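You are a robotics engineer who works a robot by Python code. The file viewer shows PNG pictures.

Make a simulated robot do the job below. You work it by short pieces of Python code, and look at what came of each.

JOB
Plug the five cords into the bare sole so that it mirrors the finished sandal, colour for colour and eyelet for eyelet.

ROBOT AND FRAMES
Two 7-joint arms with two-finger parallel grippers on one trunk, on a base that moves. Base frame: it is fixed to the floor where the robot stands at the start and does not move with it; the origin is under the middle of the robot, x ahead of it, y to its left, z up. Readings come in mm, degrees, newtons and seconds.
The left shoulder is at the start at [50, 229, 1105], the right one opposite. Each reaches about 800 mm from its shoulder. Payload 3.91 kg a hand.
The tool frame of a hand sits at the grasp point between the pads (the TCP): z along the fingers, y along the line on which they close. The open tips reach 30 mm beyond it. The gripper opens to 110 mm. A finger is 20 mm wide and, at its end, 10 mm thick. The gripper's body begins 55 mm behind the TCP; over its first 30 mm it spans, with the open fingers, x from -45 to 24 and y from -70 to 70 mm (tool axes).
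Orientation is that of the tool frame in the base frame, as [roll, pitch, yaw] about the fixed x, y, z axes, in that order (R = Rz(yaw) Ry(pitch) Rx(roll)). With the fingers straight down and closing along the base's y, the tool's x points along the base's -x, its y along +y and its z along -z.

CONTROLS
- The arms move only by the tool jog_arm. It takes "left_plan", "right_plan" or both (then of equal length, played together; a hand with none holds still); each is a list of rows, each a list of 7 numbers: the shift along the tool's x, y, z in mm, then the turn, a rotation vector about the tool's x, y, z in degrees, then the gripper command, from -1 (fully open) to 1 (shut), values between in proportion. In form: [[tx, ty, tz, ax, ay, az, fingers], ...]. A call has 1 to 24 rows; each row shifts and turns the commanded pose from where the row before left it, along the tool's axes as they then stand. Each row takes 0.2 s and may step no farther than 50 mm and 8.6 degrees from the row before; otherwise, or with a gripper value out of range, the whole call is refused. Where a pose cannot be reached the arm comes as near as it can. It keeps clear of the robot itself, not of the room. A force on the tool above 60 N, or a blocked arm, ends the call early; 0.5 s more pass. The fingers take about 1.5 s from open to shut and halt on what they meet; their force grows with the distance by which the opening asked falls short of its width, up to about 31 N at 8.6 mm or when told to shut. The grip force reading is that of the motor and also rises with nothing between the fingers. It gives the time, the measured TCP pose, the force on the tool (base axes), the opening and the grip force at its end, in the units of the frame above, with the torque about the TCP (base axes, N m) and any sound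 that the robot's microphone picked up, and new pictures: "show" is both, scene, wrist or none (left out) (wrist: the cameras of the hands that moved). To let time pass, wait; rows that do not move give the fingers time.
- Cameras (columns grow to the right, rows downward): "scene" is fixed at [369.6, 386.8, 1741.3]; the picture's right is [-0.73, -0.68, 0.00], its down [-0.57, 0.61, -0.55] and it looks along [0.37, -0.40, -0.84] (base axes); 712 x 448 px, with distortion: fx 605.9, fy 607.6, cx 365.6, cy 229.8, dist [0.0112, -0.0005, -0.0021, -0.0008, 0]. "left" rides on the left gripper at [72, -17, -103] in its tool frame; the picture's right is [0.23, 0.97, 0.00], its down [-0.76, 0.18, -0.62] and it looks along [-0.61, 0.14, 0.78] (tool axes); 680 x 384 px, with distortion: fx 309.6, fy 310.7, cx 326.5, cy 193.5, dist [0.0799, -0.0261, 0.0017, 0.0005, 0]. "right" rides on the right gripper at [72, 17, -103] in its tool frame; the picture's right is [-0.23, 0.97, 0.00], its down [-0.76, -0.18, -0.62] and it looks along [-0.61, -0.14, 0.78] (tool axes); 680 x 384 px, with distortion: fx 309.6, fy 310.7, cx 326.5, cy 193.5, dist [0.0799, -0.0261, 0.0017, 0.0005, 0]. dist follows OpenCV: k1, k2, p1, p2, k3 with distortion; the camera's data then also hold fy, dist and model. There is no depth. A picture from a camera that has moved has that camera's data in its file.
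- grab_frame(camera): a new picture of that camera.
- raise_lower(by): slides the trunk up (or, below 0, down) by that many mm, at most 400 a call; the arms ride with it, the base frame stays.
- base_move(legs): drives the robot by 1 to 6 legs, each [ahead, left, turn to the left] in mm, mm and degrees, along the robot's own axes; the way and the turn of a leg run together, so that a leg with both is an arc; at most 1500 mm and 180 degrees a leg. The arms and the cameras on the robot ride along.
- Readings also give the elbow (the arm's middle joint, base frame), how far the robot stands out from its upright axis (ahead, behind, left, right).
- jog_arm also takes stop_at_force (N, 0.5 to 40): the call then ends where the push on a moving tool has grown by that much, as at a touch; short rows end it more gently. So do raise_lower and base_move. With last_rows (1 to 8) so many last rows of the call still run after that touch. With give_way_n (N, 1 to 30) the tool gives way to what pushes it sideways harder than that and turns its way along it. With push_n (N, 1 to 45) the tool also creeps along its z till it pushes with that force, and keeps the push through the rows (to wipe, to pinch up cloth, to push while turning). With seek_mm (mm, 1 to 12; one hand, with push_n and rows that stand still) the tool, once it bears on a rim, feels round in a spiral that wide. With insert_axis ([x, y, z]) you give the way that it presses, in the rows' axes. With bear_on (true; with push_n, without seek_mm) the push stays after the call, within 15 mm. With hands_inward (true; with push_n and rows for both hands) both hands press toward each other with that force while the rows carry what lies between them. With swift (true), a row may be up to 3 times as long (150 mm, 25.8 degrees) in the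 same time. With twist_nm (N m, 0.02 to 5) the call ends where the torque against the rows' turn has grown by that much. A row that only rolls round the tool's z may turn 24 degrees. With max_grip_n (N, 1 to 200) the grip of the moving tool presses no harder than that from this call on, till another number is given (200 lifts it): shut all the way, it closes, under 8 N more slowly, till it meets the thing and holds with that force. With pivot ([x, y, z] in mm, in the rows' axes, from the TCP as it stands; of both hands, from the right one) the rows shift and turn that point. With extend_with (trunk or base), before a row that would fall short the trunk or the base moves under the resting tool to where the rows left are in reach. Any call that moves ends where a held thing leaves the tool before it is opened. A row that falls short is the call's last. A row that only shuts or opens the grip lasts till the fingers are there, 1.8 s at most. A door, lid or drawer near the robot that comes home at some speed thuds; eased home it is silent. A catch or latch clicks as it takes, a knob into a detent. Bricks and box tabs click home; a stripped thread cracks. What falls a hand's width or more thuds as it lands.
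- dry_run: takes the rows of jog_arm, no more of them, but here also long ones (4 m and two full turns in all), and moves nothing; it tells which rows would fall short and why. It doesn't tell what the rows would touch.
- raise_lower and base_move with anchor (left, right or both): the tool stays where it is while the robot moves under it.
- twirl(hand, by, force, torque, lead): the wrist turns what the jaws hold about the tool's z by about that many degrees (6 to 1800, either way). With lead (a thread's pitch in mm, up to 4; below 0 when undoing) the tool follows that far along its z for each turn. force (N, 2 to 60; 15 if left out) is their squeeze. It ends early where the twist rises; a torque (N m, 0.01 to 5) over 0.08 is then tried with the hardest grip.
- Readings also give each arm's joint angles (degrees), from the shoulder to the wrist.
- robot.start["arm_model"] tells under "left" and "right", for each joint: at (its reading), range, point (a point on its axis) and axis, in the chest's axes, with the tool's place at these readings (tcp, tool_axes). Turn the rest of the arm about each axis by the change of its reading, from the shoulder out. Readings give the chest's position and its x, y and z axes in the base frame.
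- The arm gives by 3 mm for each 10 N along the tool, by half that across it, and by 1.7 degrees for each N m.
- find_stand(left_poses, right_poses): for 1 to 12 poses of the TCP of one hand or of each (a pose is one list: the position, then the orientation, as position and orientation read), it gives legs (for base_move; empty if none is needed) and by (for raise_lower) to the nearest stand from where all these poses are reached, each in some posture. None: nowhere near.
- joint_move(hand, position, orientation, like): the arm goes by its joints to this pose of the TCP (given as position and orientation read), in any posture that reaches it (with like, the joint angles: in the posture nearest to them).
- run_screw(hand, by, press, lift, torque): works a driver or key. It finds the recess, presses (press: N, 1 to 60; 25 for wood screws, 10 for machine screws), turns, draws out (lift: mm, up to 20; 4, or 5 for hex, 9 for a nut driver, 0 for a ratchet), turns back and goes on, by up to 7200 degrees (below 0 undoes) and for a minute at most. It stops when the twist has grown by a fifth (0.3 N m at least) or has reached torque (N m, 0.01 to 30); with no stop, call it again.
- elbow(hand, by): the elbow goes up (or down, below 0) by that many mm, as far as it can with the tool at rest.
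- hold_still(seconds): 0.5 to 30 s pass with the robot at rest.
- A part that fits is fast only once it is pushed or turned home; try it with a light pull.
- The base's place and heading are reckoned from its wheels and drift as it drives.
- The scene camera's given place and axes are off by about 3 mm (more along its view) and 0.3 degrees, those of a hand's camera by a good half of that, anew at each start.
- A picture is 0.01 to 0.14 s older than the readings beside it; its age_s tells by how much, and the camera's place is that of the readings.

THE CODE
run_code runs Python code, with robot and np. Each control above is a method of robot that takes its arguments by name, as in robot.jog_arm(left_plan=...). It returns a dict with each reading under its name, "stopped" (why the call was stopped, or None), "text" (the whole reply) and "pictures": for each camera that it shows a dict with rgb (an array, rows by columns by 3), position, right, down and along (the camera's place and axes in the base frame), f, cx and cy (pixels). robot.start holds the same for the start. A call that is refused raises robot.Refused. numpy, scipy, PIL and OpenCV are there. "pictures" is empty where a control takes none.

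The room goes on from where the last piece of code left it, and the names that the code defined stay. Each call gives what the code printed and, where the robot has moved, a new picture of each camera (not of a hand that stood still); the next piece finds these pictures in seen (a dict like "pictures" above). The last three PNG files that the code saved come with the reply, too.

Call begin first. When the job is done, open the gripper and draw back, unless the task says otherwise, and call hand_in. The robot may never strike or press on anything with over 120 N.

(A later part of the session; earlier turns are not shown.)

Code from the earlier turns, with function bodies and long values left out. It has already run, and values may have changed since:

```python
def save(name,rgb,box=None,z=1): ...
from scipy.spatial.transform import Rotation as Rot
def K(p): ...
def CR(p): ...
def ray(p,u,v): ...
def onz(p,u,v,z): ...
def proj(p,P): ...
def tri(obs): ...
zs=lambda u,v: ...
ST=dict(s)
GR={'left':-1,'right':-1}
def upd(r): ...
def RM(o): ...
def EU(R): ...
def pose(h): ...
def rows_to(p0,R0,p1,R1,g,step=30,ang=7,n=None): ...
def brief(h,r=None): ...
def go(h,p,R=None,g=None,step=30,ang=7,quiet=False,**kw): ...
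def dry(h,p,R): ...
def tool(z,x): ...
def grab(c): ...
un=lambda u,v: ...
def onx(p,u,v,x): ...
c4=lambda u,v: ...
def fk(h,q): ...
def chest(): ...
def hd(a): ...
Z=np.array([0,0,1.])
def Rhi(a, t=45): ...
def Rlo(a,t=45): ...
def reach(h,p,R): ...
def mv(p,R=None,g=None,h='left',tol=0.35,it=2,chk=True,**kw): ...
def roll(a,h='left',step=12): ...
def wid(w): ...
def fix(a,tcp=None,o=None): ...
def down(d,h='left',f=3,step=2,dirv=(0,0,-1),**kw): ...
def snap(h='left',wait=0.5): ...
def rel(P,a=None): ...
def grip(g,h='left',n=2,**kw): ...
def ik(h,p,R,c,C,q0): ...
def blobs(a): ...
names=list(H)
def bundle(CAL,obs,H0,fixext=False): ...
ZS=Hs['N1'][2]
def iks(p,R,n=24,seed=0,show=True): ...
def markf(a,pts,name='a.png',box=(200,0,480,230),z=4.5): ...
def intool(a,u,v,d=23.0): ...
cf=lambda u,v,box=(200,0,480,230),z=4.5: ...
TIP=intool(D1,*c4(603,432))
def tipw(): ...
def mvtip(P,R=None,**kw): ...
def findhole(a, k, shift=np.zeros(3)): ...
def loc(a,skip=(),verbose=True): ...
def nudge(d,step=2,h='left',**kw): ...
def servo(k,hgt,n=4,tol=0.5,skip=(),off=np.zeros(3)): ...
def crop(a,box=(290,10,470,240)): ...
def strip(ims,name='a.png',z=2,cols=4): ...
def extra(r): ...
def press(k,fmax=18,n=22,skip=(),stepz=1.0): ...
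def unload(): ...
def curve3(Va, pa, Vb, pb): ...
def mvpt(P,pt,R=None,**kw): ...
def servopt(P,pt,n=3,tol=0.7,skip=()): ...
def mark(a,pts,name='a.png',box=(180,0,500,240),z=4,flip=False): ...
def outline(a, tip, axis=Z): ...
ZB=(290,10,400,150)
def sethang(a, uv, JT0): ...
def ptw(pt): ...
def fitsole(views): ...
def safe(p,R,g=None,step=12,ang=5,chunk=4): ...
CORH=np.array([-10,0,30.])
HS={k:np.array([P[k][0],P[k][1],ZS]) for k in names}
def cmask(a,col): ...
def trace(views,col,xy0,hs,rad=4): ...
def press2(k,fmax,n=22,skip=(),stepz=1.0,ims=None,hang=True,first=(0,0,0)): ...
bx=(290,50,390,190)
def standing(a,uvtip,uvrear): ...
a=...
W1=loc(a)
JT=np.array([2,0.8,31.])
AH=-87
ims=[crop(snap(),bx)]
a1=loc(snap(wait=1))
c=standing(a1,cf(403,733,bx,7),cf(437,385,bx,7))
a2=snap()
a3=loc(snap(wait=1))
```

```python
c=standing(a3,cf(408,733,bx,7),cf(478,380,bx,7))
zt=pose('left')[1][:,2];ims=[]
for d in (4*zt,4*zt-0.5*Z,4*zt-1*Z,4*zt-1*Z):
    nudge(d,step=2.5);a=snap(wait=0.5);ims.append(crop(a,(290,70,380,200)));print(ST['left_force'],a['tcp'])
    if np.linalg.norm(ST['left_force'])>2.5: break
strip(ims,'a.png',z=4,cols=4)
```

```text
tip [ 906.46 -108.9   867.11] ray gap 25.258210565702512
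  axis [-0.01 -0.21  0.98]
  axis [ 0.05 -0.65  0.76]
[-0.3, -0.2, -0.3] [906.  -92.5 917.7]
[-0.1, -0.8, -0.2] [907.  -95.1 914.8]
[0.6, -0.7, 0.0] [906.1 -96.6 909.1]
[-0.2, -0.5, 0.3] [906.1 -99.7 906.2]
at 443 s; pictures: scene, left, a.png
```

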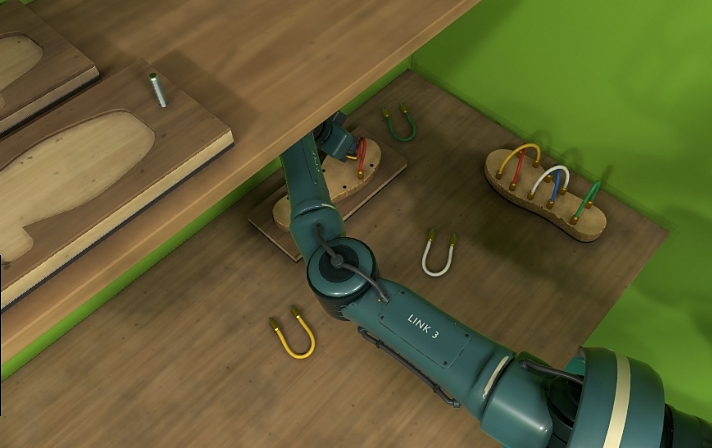

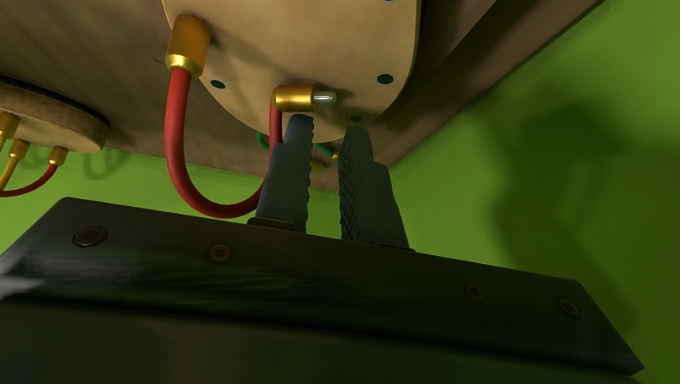

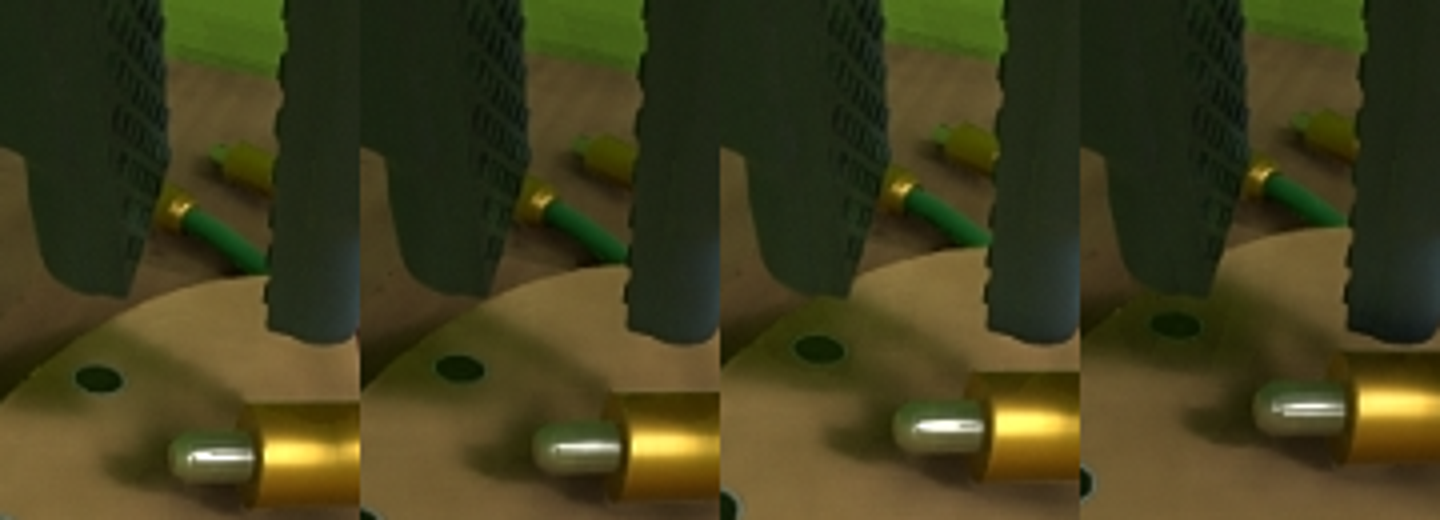

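```python
nudge([6,-2,12],step=2);nudge([4,12,25],step=4);nudge([0,25,20],step=6)
V1=loc(snap(wait=1))
safe([850,-30,1000],Rlo(-85,20),g=wid(50))
safe([835,-95,985],Rhi(-12,40))
V2=loc(snap(wait=1));mark(V2,[],'a.png',(220,0,460,200),5)
```

```text
loc ['F1', 'F2', 'N1'] d [-0.84 -1.33  0.18  0.01  0.06  0.06] res 1.5
left t=452 p [849.2, -31.7, 1000.9] o [179.7, 20.1, 95.5] F [-0.4, 0.5, -0.6] w 49.7 0.1 q [65.7, 91.4, -52.2, 68.8, -82.0, 86.9, 141.9] el [621.7, 229.7, 1114.7]  
left t=459 p [833.1, -93.6, 985.8] o [-179.8, -39.9, -12.6] F [0.5, -0.2, -0.1] w 49.7 0.1 q [60.2, 88.9, -55.3, 97.6, -126.2, 78.0, 66.7] el [625.5, 219.1, 1104.1]  
loc ['F1', 'F2', 'F3', 'F4', 'F5', 'N1', 'N4', 'N5'] d [-0.47 -0.17 -0.81 -0.05  0.01  0.41] res 1.8
at 460 s; pictures: scene, left, a.png
```

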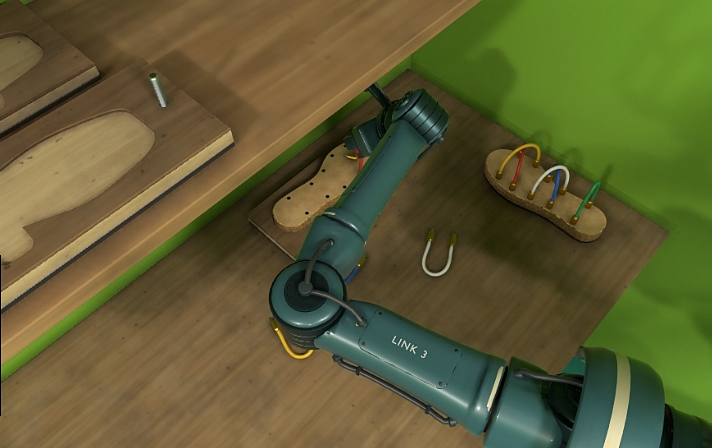

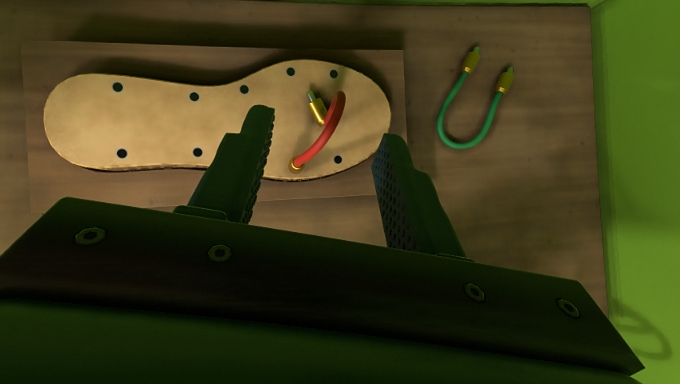

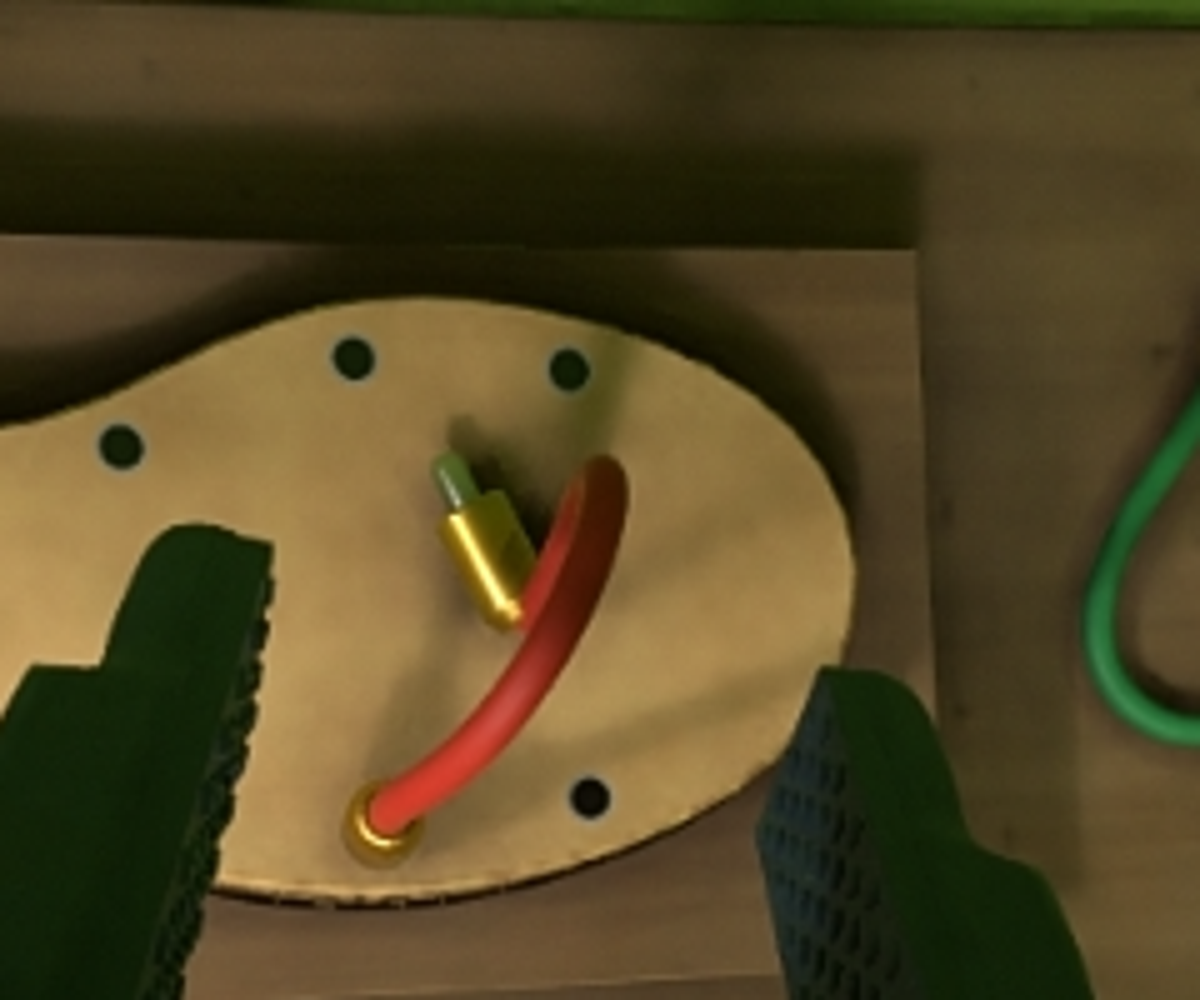

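```python
def cu(u,v,box,z): return (box[0]+(u+.5)/z-.5,box[1]+(v+.5)/z-.5)
bb=(220,0,460,200)
tp=onz(V2,*cu(443,453,bb,5),ZS+6);fr=onz(V2,*cu(470,506,bb,5),ZS+6);ax=(tp-fr)/np.linalg.norm(tp-fr);J0=fr-18.3*ax
re=onz(V2,*cu(524,617,bb,5),ZS+6)
print(tp,fr,J0,re,np.degrees(np.arctan2(*(tp-re)[[1,0]])),np.degrees(np.arctan2(*(re-HS['N2'])[[1,0]])))
AH=-28;Rg=Rhi(AH)
Cg=re+16*hd(AH);Cg[2]=ZS+1.2
safe(Cg+75*Z-10*hd(AH)-Rg@CORH,Rg,g=wid(62),step=8)
safe(Cg+30*Z-Rg@CORH,Rg,step=6)
b=servopt(Cg+8*Z,CORH,n=1);mark(b,[Cg,tp,re],'a.png',(190,20,470,240),4.5)
```

```text
[905.97 -99.49 870.51] [ 897.98 -103.42  870.51] [ 881.56 -111.49  870.51] [ 881.03 -111.33  870.51] 25.399133607319065 -35.507674939815196
left t=462 p [874.9, -108.1, 969.3] o [-179.7, -44.6, -28.1] F [0.5, -0.7, -0.6] w 61.9 0.0 q [56.9, 90.4, -57.6, 89.7, -122.3, 56.9, 49.7] el [622.7, 224.3, 1107.6]  
left t=464 p [881.6, -111.5, 921.5] o [180.0, -45.3, -28.2] F [0.5, 0.4, 0.2] w 61.9 0.0 q [52.6, 88.5, -60.7, 86.9, -126.0, 49.3, 54.0] el [625.4, 216.3, 1099.4]  
err [  0.58  -0.68 -19.9 ] F [-0.3, 0.6, 0.0]
err [-0.17 -0.93  0.08] F [0.6, 0.7, -0.2]
at 468 s; pictures: scene, left, a.png
```

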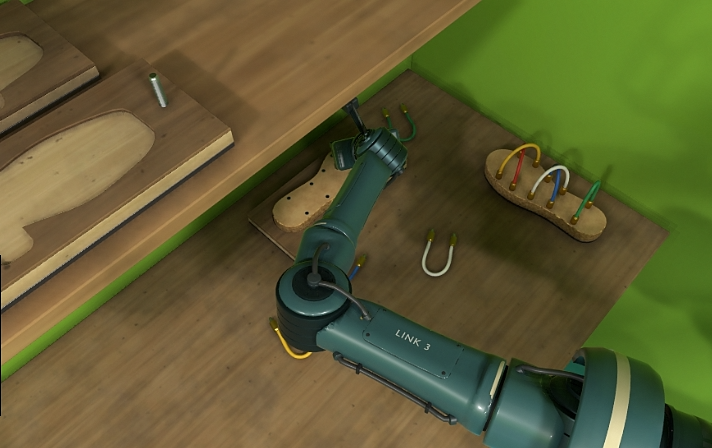

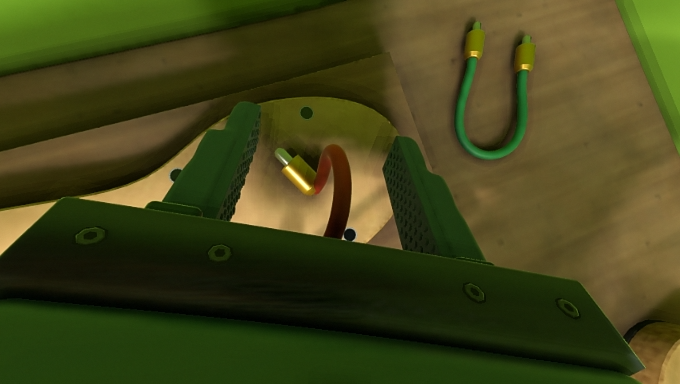

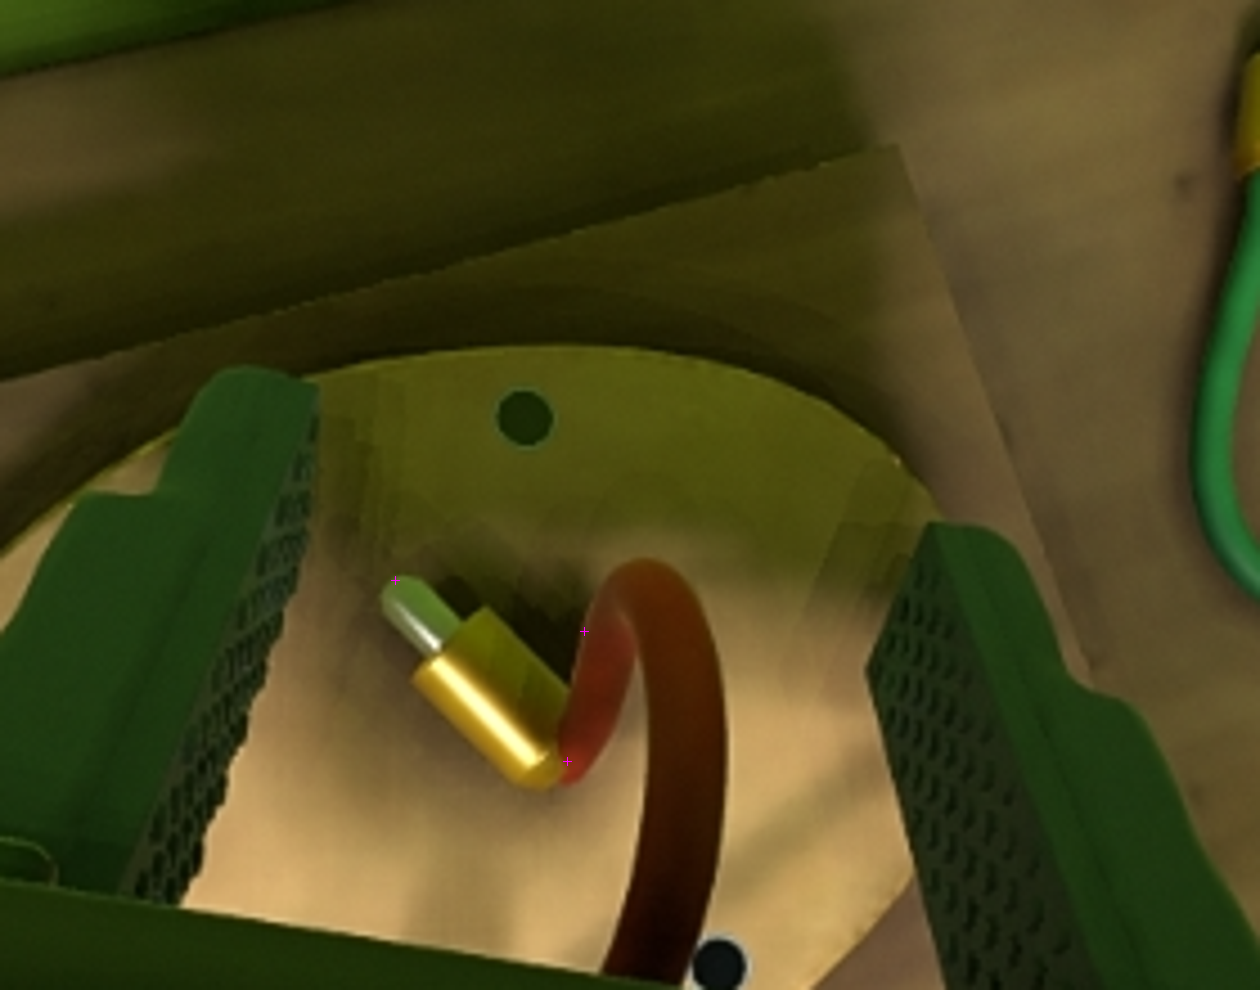

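```python
b=servopt(Cg+0.3*Z,CORH,n=2,tol=0.8)
ims=[]
for w in (45,32,22,16):
    grip(wid(w),n=2);a=snap();ims.append(a['rgb'][80:230,250:400])
strip(ims,'a.png',z=4,cols=2)
```

```text
err [-0.2  -0.97 -7.82] F [-1.0, -0.4, 0.0]
err [0.4  1.18 0.76] F [0.7, 0.0, -0.1]
err [ 0.22 -0.37 -0.34] F [-0.4, -0.4, 0.3]
left t=472 p [882.8, -113.0, 895.0] o [179.9, -45.3, -28.2] F [0.1, 0.1, 1.6] w 45.1 0.1 q [50.1, 87.2, -62.3, 85.7, -128.5, 45.8, 57.2] el [626.3, 210.4, 1094.0]  
left t=473 p [882.8, -113.0, 894.9] o [179.9, -45.3, -28.2] F [-0.2, -1.0, 0.0] w 31.9 0.2 q [50.1, 87.2, -62.3, 85.7, -128.5, 45.8, 57.2] el [626.3, 210.4, 1094.0]  
left t=474 p [882.8, -113.0, 895.0] o [179.9, -45.3, -28.2] F [0.8, 1.0, 0.4] w 21.6 0.4 q [50.1, 87.2, -62.3, 85.7, -128.5, 45.8, 57.2] el [626.3, 210.4, 1094.0]  
left t=476 p [882.4, -111.3, 894.7] o [180.0, -45.3, -28.2] F [0.7, -0.6, 1.6] w 16.1 0.6 q [50.1, 87.3, -62.3, 85.7, -128.6, 45.9, 57.2] el [626.3, 210.4, 1094.0]
at 476 s; pictures: scene, left, a.png
```

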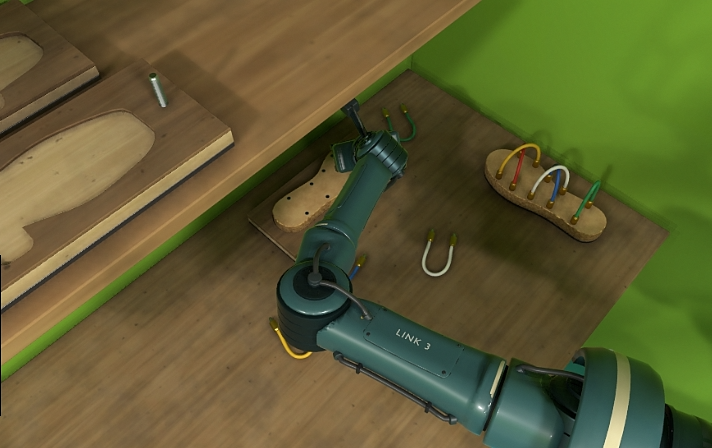

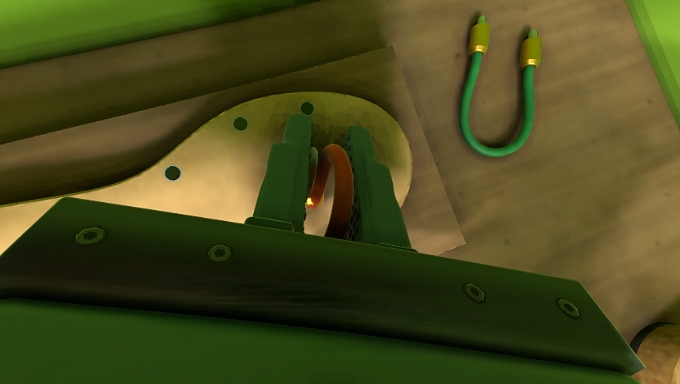

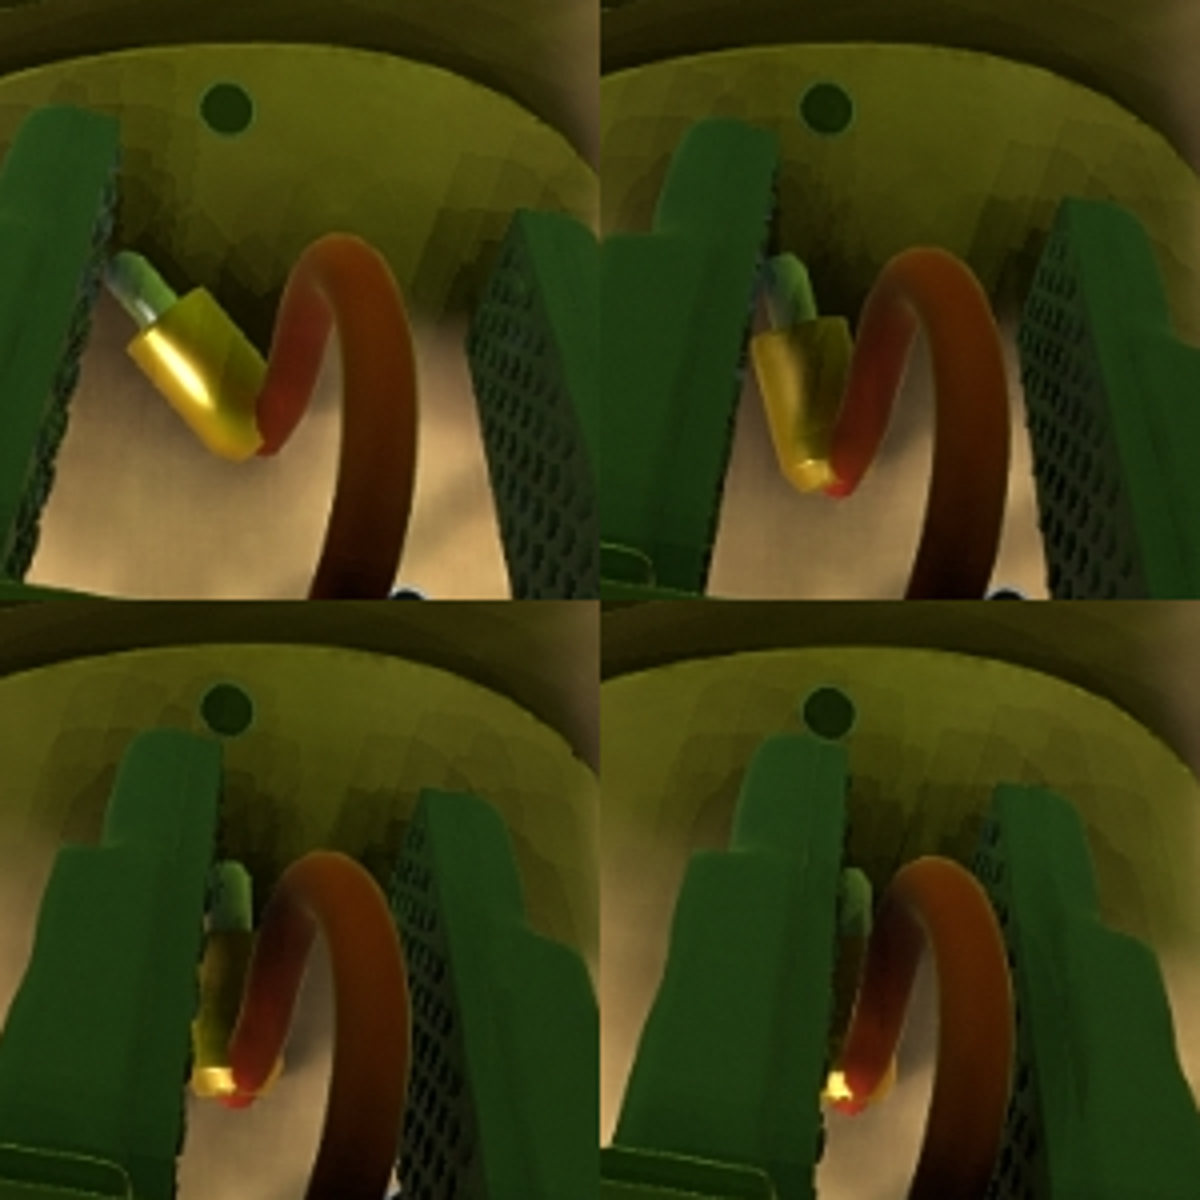

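```python
b=loc(a);tp=onz(b,313,146.5,ZS+6);print((tp-b['tcp'])@hd(AH),(tp-b['tcp'])@hd(AH+90),b['tcp'][2]-ZS)
grip(wid(21),n=1)
T=tp-38.0*hd(AH);T[2]=ZS+29.2
b=servopt(T,np.zeros(3),n=3,tol=0.7);mark(b,[tp],'a.png',(270,70,390,220),7)
```

```text
loc ['F1', 'F2', 'F3'] d [ 0.3  -0.47  0.51 -0.02 -0.01  0.19] res 2.3
17.71619452704716 4.415188172071137 30.6032754325455
left t=477 p [881.9, -111.5, 894.3] o [179.5, -45.2, -27.9] F [-0.4, 0.8, 0.0] w 20.9 0.2 q [50.1, 87.3, -62.3, 85.7, -128.2, 45.7, 57.1] el [626.3, 210.4, 1094.0]  
err [-15.57  13.46  -1.04] F [-0.8, -0.9, -0.2]
err [-1.12  0.23  0.91] F [-0.3, 0.0, -0.2]
err [ 0.79 -0.32 -0.56] F [-0.3, -1.4, -0.1]
err [ 0.28  0.52 -0.56] F [0.2, -0.4, 0.7]
at 482 s; pictures: scene, left, a.png
```

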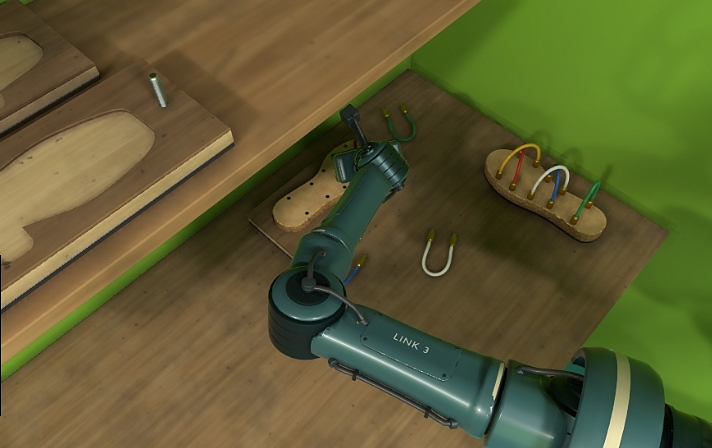

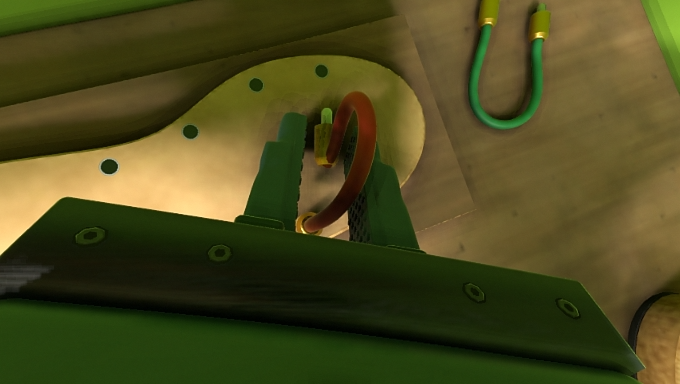

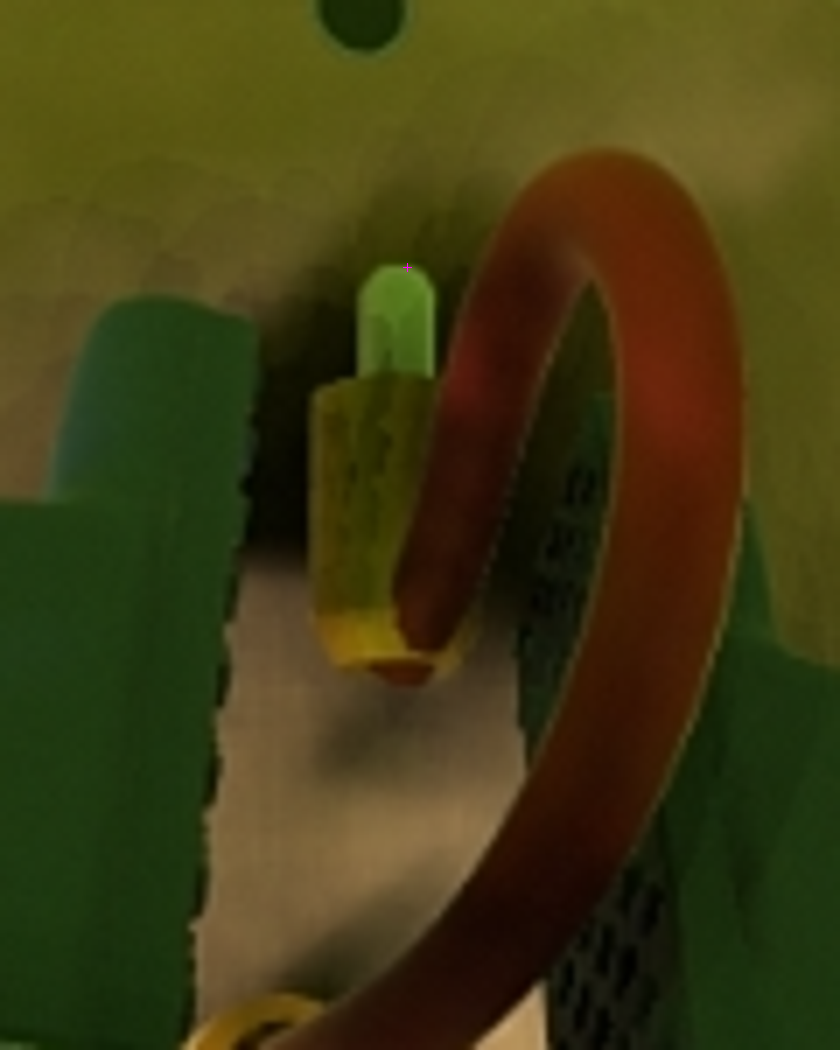

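```python
ims=[]
grip(wid(14),n=2);grip(1,n=2);Dg=loc(snap());ims.append(Dg['rgb'][60:240,250:410])
JB=np.array([-8.3,0.8,24.2])
Ar=HS['N2']+20*Z
for out,up,t in [(35,30,45),(45,55,42),(55,78,35)]:
    P=HS['N2']+out*hd(-30)+up*Z;print('dist',np.linalg.norm(P-Ar))
    mvpt(P,JB,Rhi(AH,t),it=0,step=3,ang=2);a=snap();ims.append(a['rgb'][60:240,250:410]);loc(a)
strip(ims,'a.png',z=3.5,cols=2)
```

```text
left t=483 p [865.9, -97.3, 895.5] o [179.5, -45.3, -27.9] F [-0.3, 0.3, 0.0] w 14.0 0.0 q [48.3, 91.2, -63.4, 91.1, -129.6, 44.7, 61.7] el [621.1, 227.5, 1104.9]  
left t=484 p [865.9, -98.8, 893.6] o [179.5, -45.3, -27.9] F [-0.3, 0.2, 0.3] w 10.1 30.4 q [48.3, 91.2, -63.4, 91.2, -129.8, 44.9, 61.8] el [622.6, 229.4, 1107.3]  
loc ['F1', 'F2', 'F3', 'F4'] d [ 0.48  0.25  0.38 -0.03 -0.02  0.35] res 2.0
dist 36.40054944640261
left t=487 p [870.0, -98.5, 917.7] o [-179.5, -44.8, -28.5] F [-0.1, 0.1, -0.3] w 10.1 31.2 q [50.0, 91.6, -61.0, 91.1, -126.6, 48.3, 57.3] el [621.0, 229.6, 1108.9]  
loc ['F1', 'F2', 'F3', 'F4', 'F5'] d [-0.21 -0.5  -0.95 -0.12  0.    0.38] res 1.7
dist 57.00877125495694
left t=490 p [878.3, -106.4, 942.7] o [179.5, -42.2, -27.5] F [-0.3, 0.4, 0.5] w 10.1 30.9 q [53.3, 89.1, -57.0, 86.8, -120.4, 54.5, 48.7] el [626.9, 220.5, 1100.7]  
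loc ['F2', 'F3', 'F4'] d [ 0.73  0.37  0.16 -0.02 -0.02  0.08] res 1.3
dist 79.93122043357025
left t=492 p [890.9, -110.5, 968.0] o [179.6, -34.9, -27.6] F [-0.3, 0.7, -0.3] w 10.1 31.1 q [59.4, 83.1, -52.0, 77.2, -114.5, 67.3, 35.8] el [633.4, 189.4, 1090.3]  
loc ['F2', 'F3', 'F4', 'N1'] d [-0.24 -0.5  -0.54  0.01 -0.01  0.36] res 3.6
at 493 s; pictures: scene, left, a.png
```

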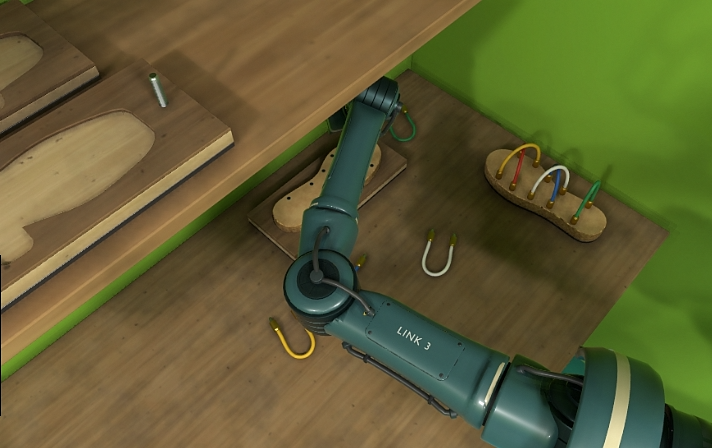

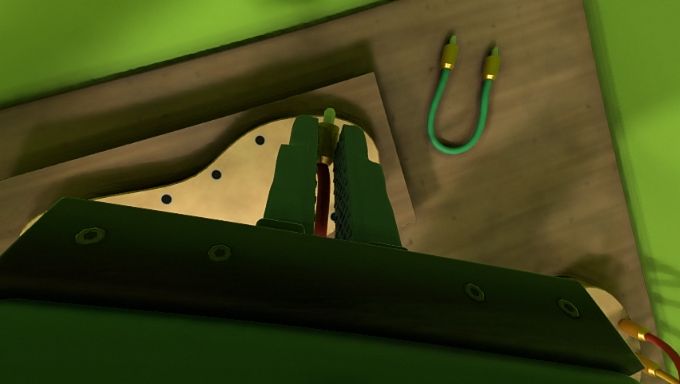

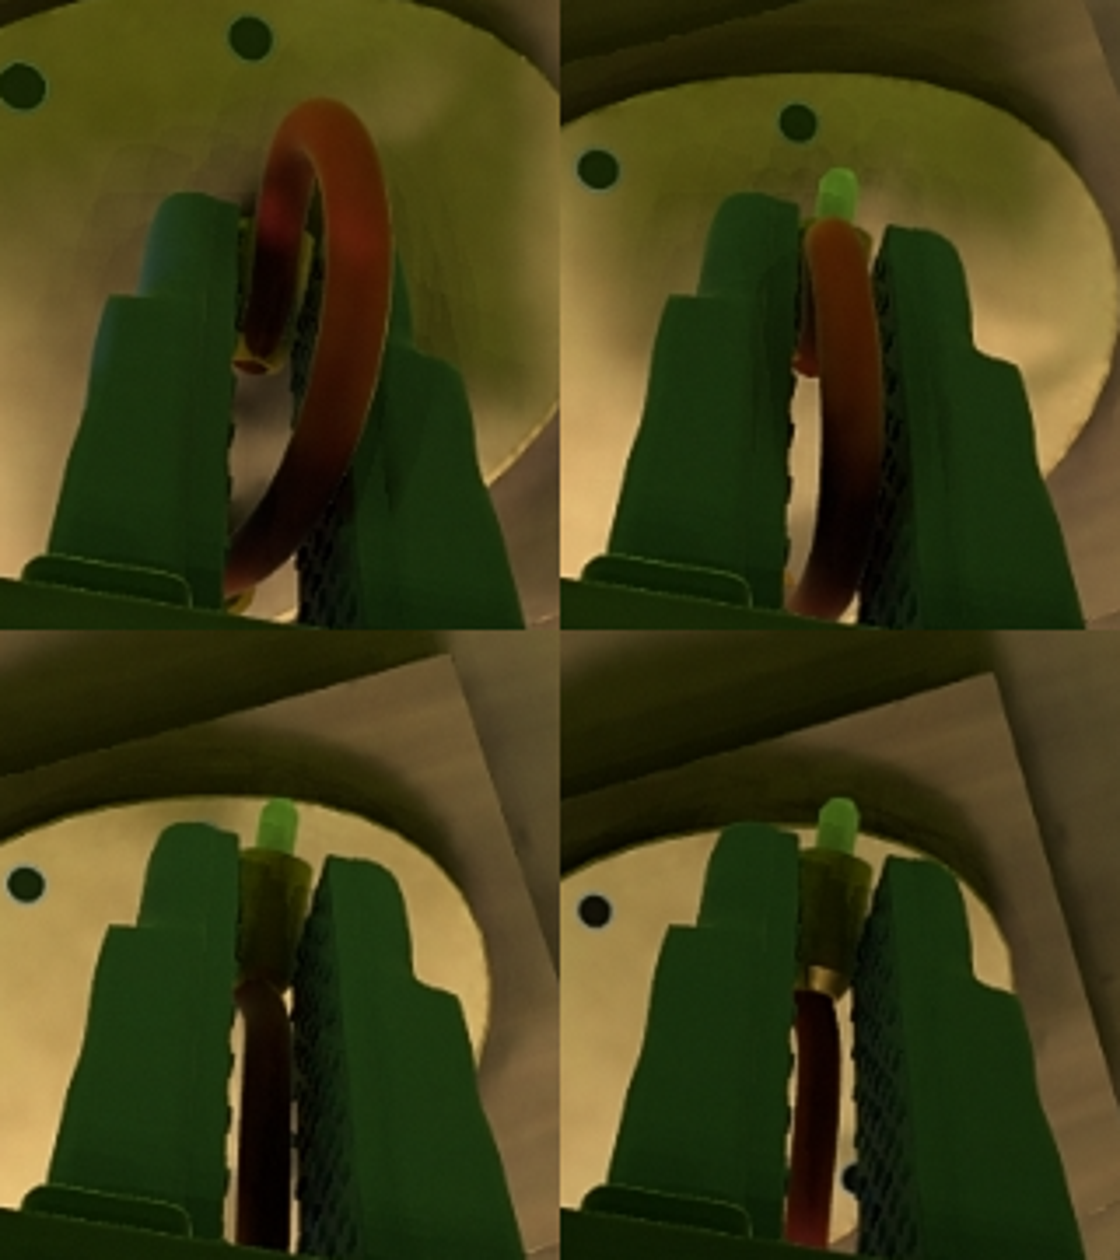

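```python
def slerp(R0,R1,f): return R0@Rot.from_rotvec(f*Rot.from_matrix(R0.T@R1).as_rotvec()).as_matrix()
def mvabout(P,pt,R1,step=3,ang=4):
    # turn about a point that rides with the tool
    p0,R0=pose('left');P0=p0+R0@pt;P=np.array(P,float)
    if not reach('left',P-R1@pt,R1): raise RuntimeError('out of reach')
    n=max(1,int(np.ceil(np.linalg.norm(P-P0)/step)),int(np.ceil(np.degrees(Rot.from_matrix(R0.T@R1).magnitude())/ang)))
    rows=[];pp,RR=p0,R0
    for i in range(1,n+1):
        Ri=slerp(R0,R1,i/n);pi=P0+(P-P0)*i/n-Ri@pt;rows+=rows_to(pp,RR,pi,Ri,GR['left'],n=1);pp,RR=pi,Ri
    for i in range(0,n,24):
        r=upd(robot.jog_arm(left_plan=rows[i:i+24]))
        if r['stopped']: brief('left');raise RuntimeError(r['stopped'])
    brief('left');return r
R0_=pose('left')[1];R1_=Rlo(-84,45);ims=[]
for f_,up in [(.25,72),(.5,64),(.75,56),(1,48)]:
    mvabout(HS['N2']+54*hd(-28)+up*Z,JB,slerp(R0_,R1_,f_));a=snap();ims.append(a['rgb'][0:260,170:450]);b=loc(a)
    if abs(ST['left_force'][2])>2: break
strip(ims,'a.png',z=2.2,cols=2)
```

```text
left t=495 p [895.4, -106.3, 960.4] o [161.4, -18.1, 5.6] F [-0.7, -1.3, -0.2] w 10.1 30.8 q [61.4, 78.7, -49.0, 65.0, -105.0, 73.9, 54.6] el [632.6, 167.7, 1086.3]  
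loc ['F1', 'F2', 'F3', 'F4', 'N3', 'N4'] d [ 0.36  0.76 -1.01  0.02 -0.02  0.36] res 2.1
left t=498 p [899.4, -99.3, 949.3] o [155.2, 4.8, 32.3] F [-0.2, 1.3, 0.5] w 10.1 31.2 q [60.1, 76.8, -45.2, 54.4, -93.5, 76.0, 75.0] el [634.2, 163.9, 1083.3]  
loc ['F1', 'F2', 'N1', 'N3', 'N4'] d [-0.24  0.67 -0.71  0.11  0.01  0.23] res 1.4
left t=501 p [898.3, -92.3, 938.5] o [159.8, 27.7, 58.6] F [0.5, 0.1, -0.3] w 10.2 31.0 q [52.5, 78.8, -41.9, 50.5, -77.1, 71.2, 96.8] el [634.7, 174.8, 1078.6]  
loc ['F1', 'F2', 'N1'] d [-0.23 -0.95 -1.18  0.01  0.06  0.1 ] res 1.8
left t=503 p [894.8, -90.2, 921.9] o [-179.8, 44.8, 95.8] F [-0.1, -0.3, 0.3] w 10.2 30.8 q [38.2, 84.4, -41.9, 54.6, -53.1, 57.5, 118.9] el [628.2, 205.8, 1082.8]  
loc ['F1', 'F2', 'N1'] d [-2.06 -1.39 -0.07  0.03  0.03  0.03] res 1.6
at 504 s; pictures: scene, left, a.png
```

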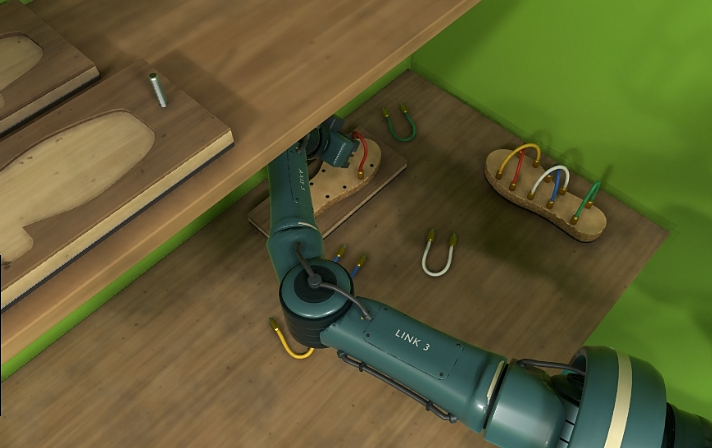

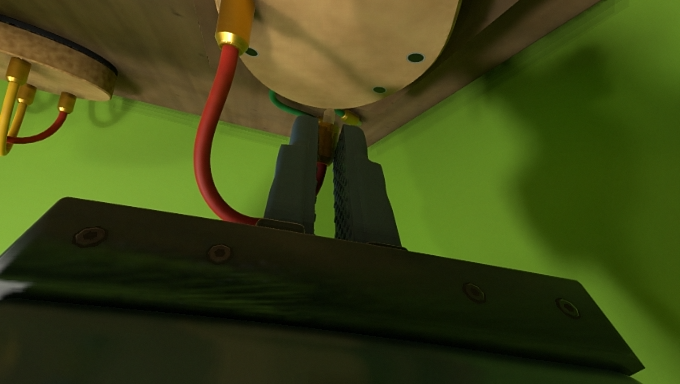

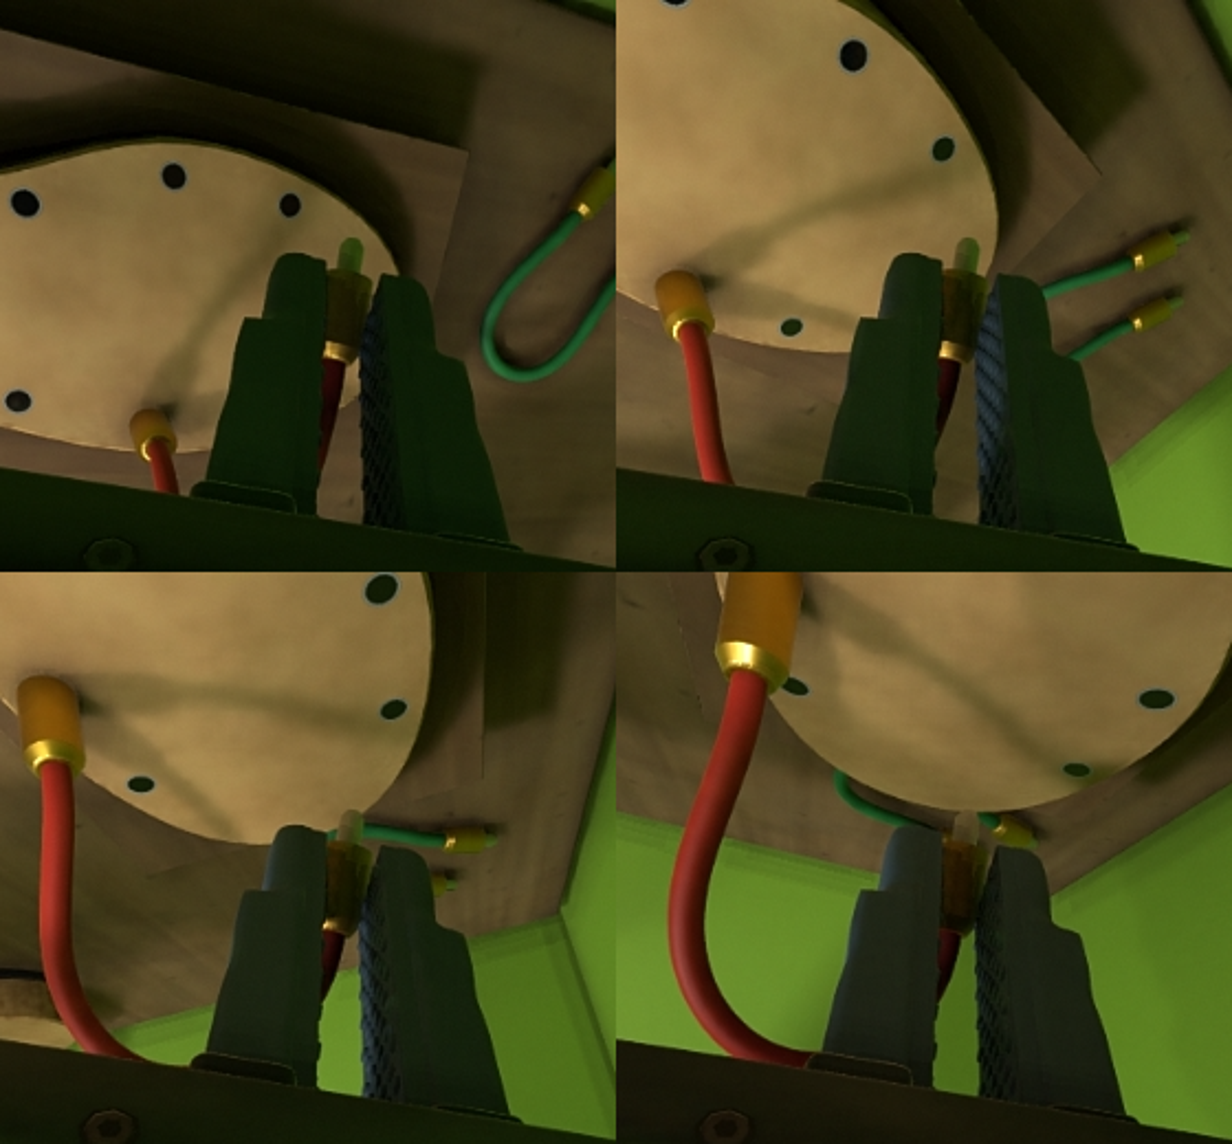

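```python
print(Dg['tcp'][2]-ZS-6)
markf(b,[b['tcp']+b['R']@TIP],'b.png',(300,90,360,180),10)
mvabout(HS['F1']+7*Z+[-8,4,0],TIP,Rlo(-80,45),step=2)
b=servo('F1',5,n=1);b=servo('F1',2.5,n=3)
markf(b,[HS[k] for k in names]+[b['tcp']+b['R']@TIP])
```

```text
23.472942868511836
left t=506 p [905.8, -94.0, 909.3] o [-180.0, 45.0, 100.4] F [-1.3, 0.4, -0.4] w 10.2 30.8 q [38.7, 82.3, -42.3, 52.4, -55.6, 54.4, 121.9] el [628.3, 196.3, 1076.5]  
loc ['F1', 'F2', 'N1'] d [ 0.41 -0.91 -0.05  0.02  0.03  0.05] res 1.4
err [10.85 -3.   -2.14] F [-0.3, -0.6, -0.2]
loc ['F1', 'F2', 'N1'] d [ 0.29 -2.01  0.03 -0.    0.06  0.09] res 1.4
err [-1.08  0.12  0.28] F [0.0, 0.6, 0.8]
loc ['F1', 'F2', 'N1'] d [ 0.19 -1.64  0.06  0.01  0.05  0.06] res 1.3
err [-1.11 -0.32 -2.29] F [-0.1, 0.4, 0.4]
loc ['F1', 'F2', 'N1'] d [-0.27 -1.72  0.08  0.02  0.04  0.05] res 1.1
err [-0.36  0.51  0.13] F [-0.5, 0.7, -0.4]
loc ['F1', 'F2', 'N1'] d [ 0.31 -0.69  0.83  0.01  0.02  0.03] res 0.7
err [ 0.33 -0.39  0.12] F [0.2, 0.0, -0.6]
loc ['F1', 'F2', 'N1'] d [-0.56 -1.52  0.46  0.01  0.03  0.04] res 1.0
err [-0.3   0.63  0.25] F [-0.7, 1.2, -0.2]
at 512 s; pictures: scene, left, b.png, a.png
```

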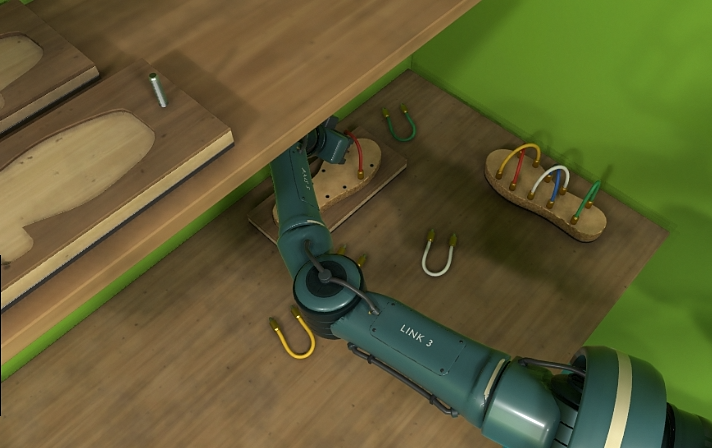

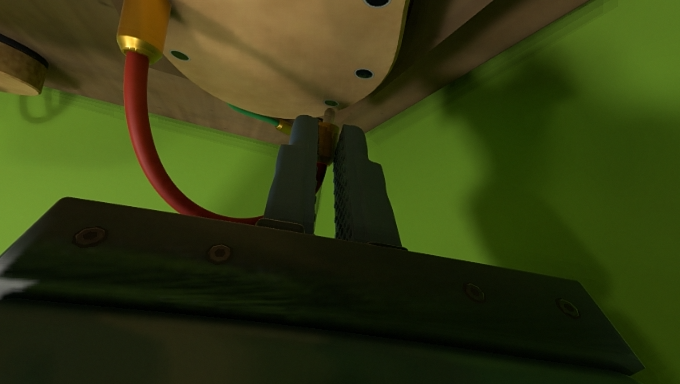

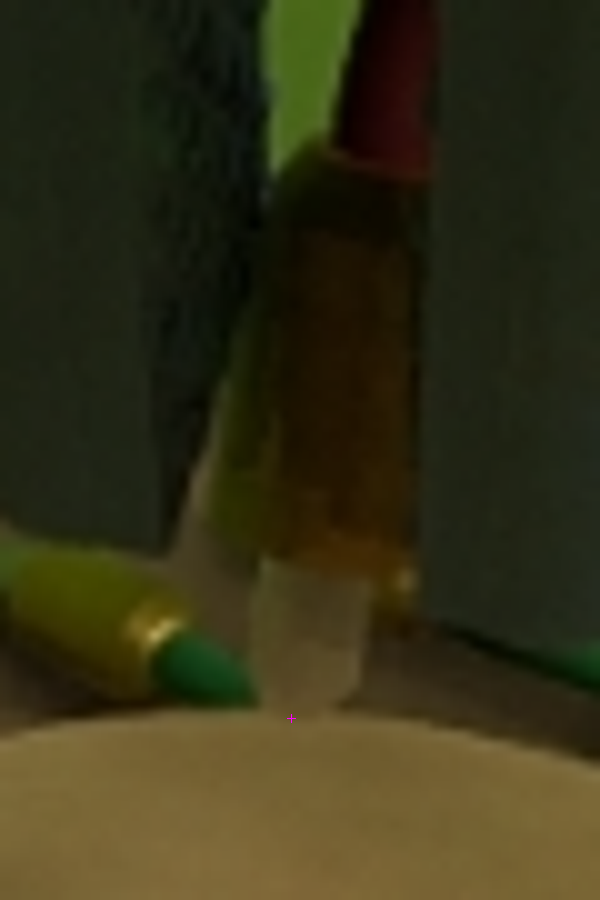

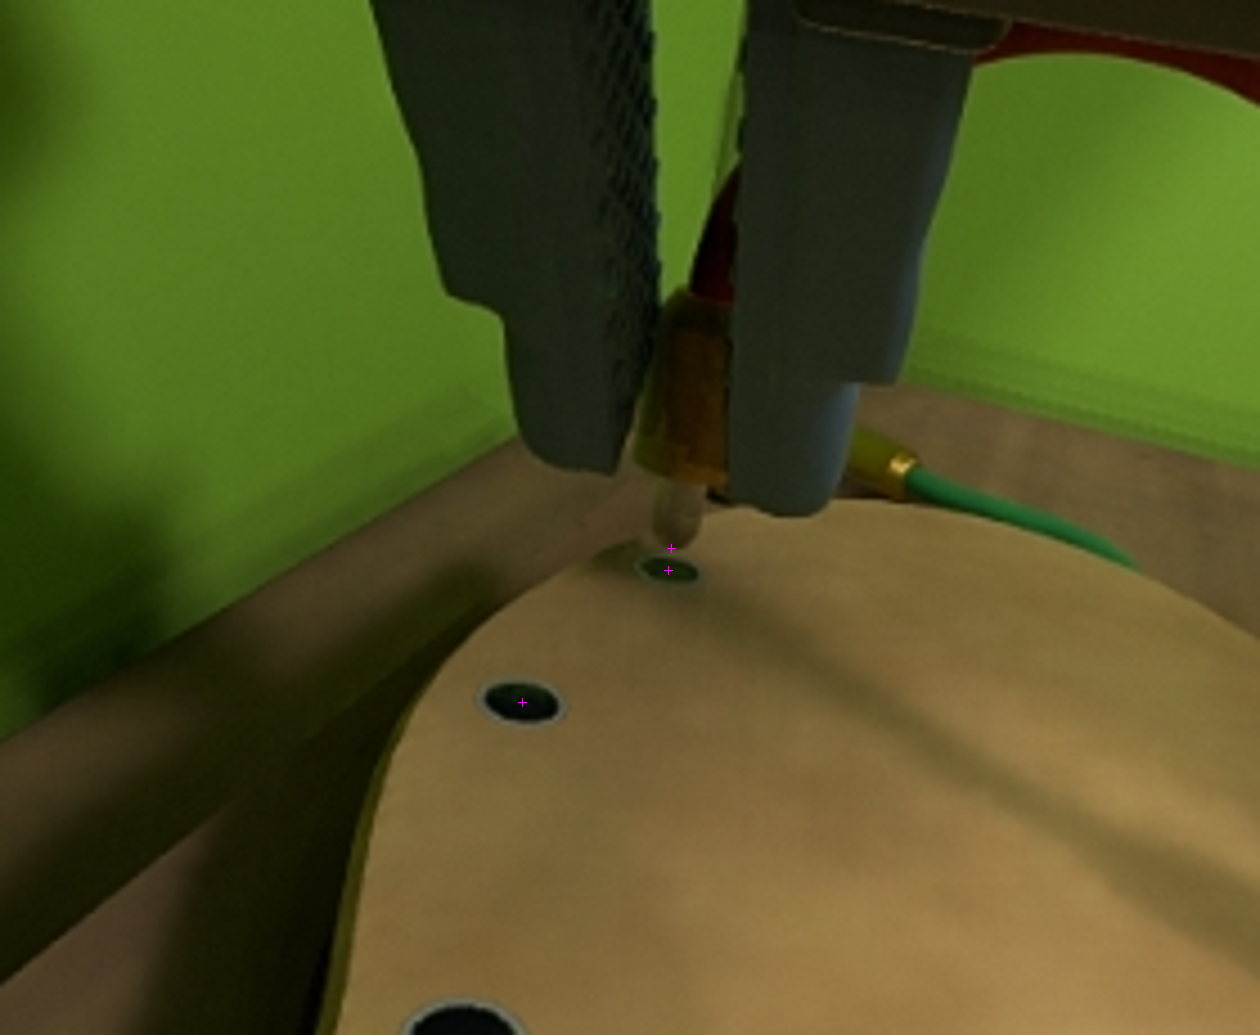

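```python
b,ims,sn=press2('F1',19,n=24,hang=False,first=(0.1,0.9,0));strip(ims,'a.png',z=2.8,cols=6);print(sn)
```

```text
0 [-0.35  0.16  2.21] [-0.3, 0.2, 0.5] 10.3 []
1 [-0.43  0.08  2.16] [0.7, 0.1, 0.2] 10.3 []
2 [-0.53 -0.01  0.12] [0.2, 0.8, -0.7] 10.3 []
3 [-0.29  0.43 -0.54] [1.2, 0.6, -0.1] 10.3 []
4 [-0.3   0.32 -1.6 ] [-0.4, 0.2, 2.9] 10.3 []
5 [-0.28  0.4  -2.02] [0.9, 0.2, 3.7] 10.3 []
6 [-0.27  0.35 -2.18] [-0.7, -0.2, 3.0] 10.3 []
7 [-0.27  0.38 -2.79] [0.3, 0.1, 3.7] 10.3 []
8 [-0.27  0.37 -3.59] [-1.1, -1.2, 5.9] 10.3 []
9 [-0.28  0.3  -3.87] [-0.7, 0.4, 7.3] 10.3 []
10 [-0.24  0.46 -4.08] [0.1, 1.3, 7.8] 10.3 []
11 [-0.23  0.56 -4.43] [-1.0, -0.3, 8.4] 10.3 []
12 [-0.22  0.52 -4.5 ] [-1.3, -0.4, 9.4] 10.3 []
13 [-0.25  0.53 -4.81] [-1.5, 0.6, 10.4] 10.3 []
14 [-0.12  0.81 -5.28] [-1.1, 0.0, 10.3] 10.4 []
15 [-0.1   0.5  -5.37] [-1.9, -0.1, 12.0] 10.4 []
16 [-0.09  0.82 -5.48] [-1.1, -0.1, 12.4] 10.4 []
17 [-0.1   0.47 -8.91] [-1.1, -0.2, 10.8] 10.4 ['heard: snap']
True
at 532 s; pictures: scene, left, a.png
```

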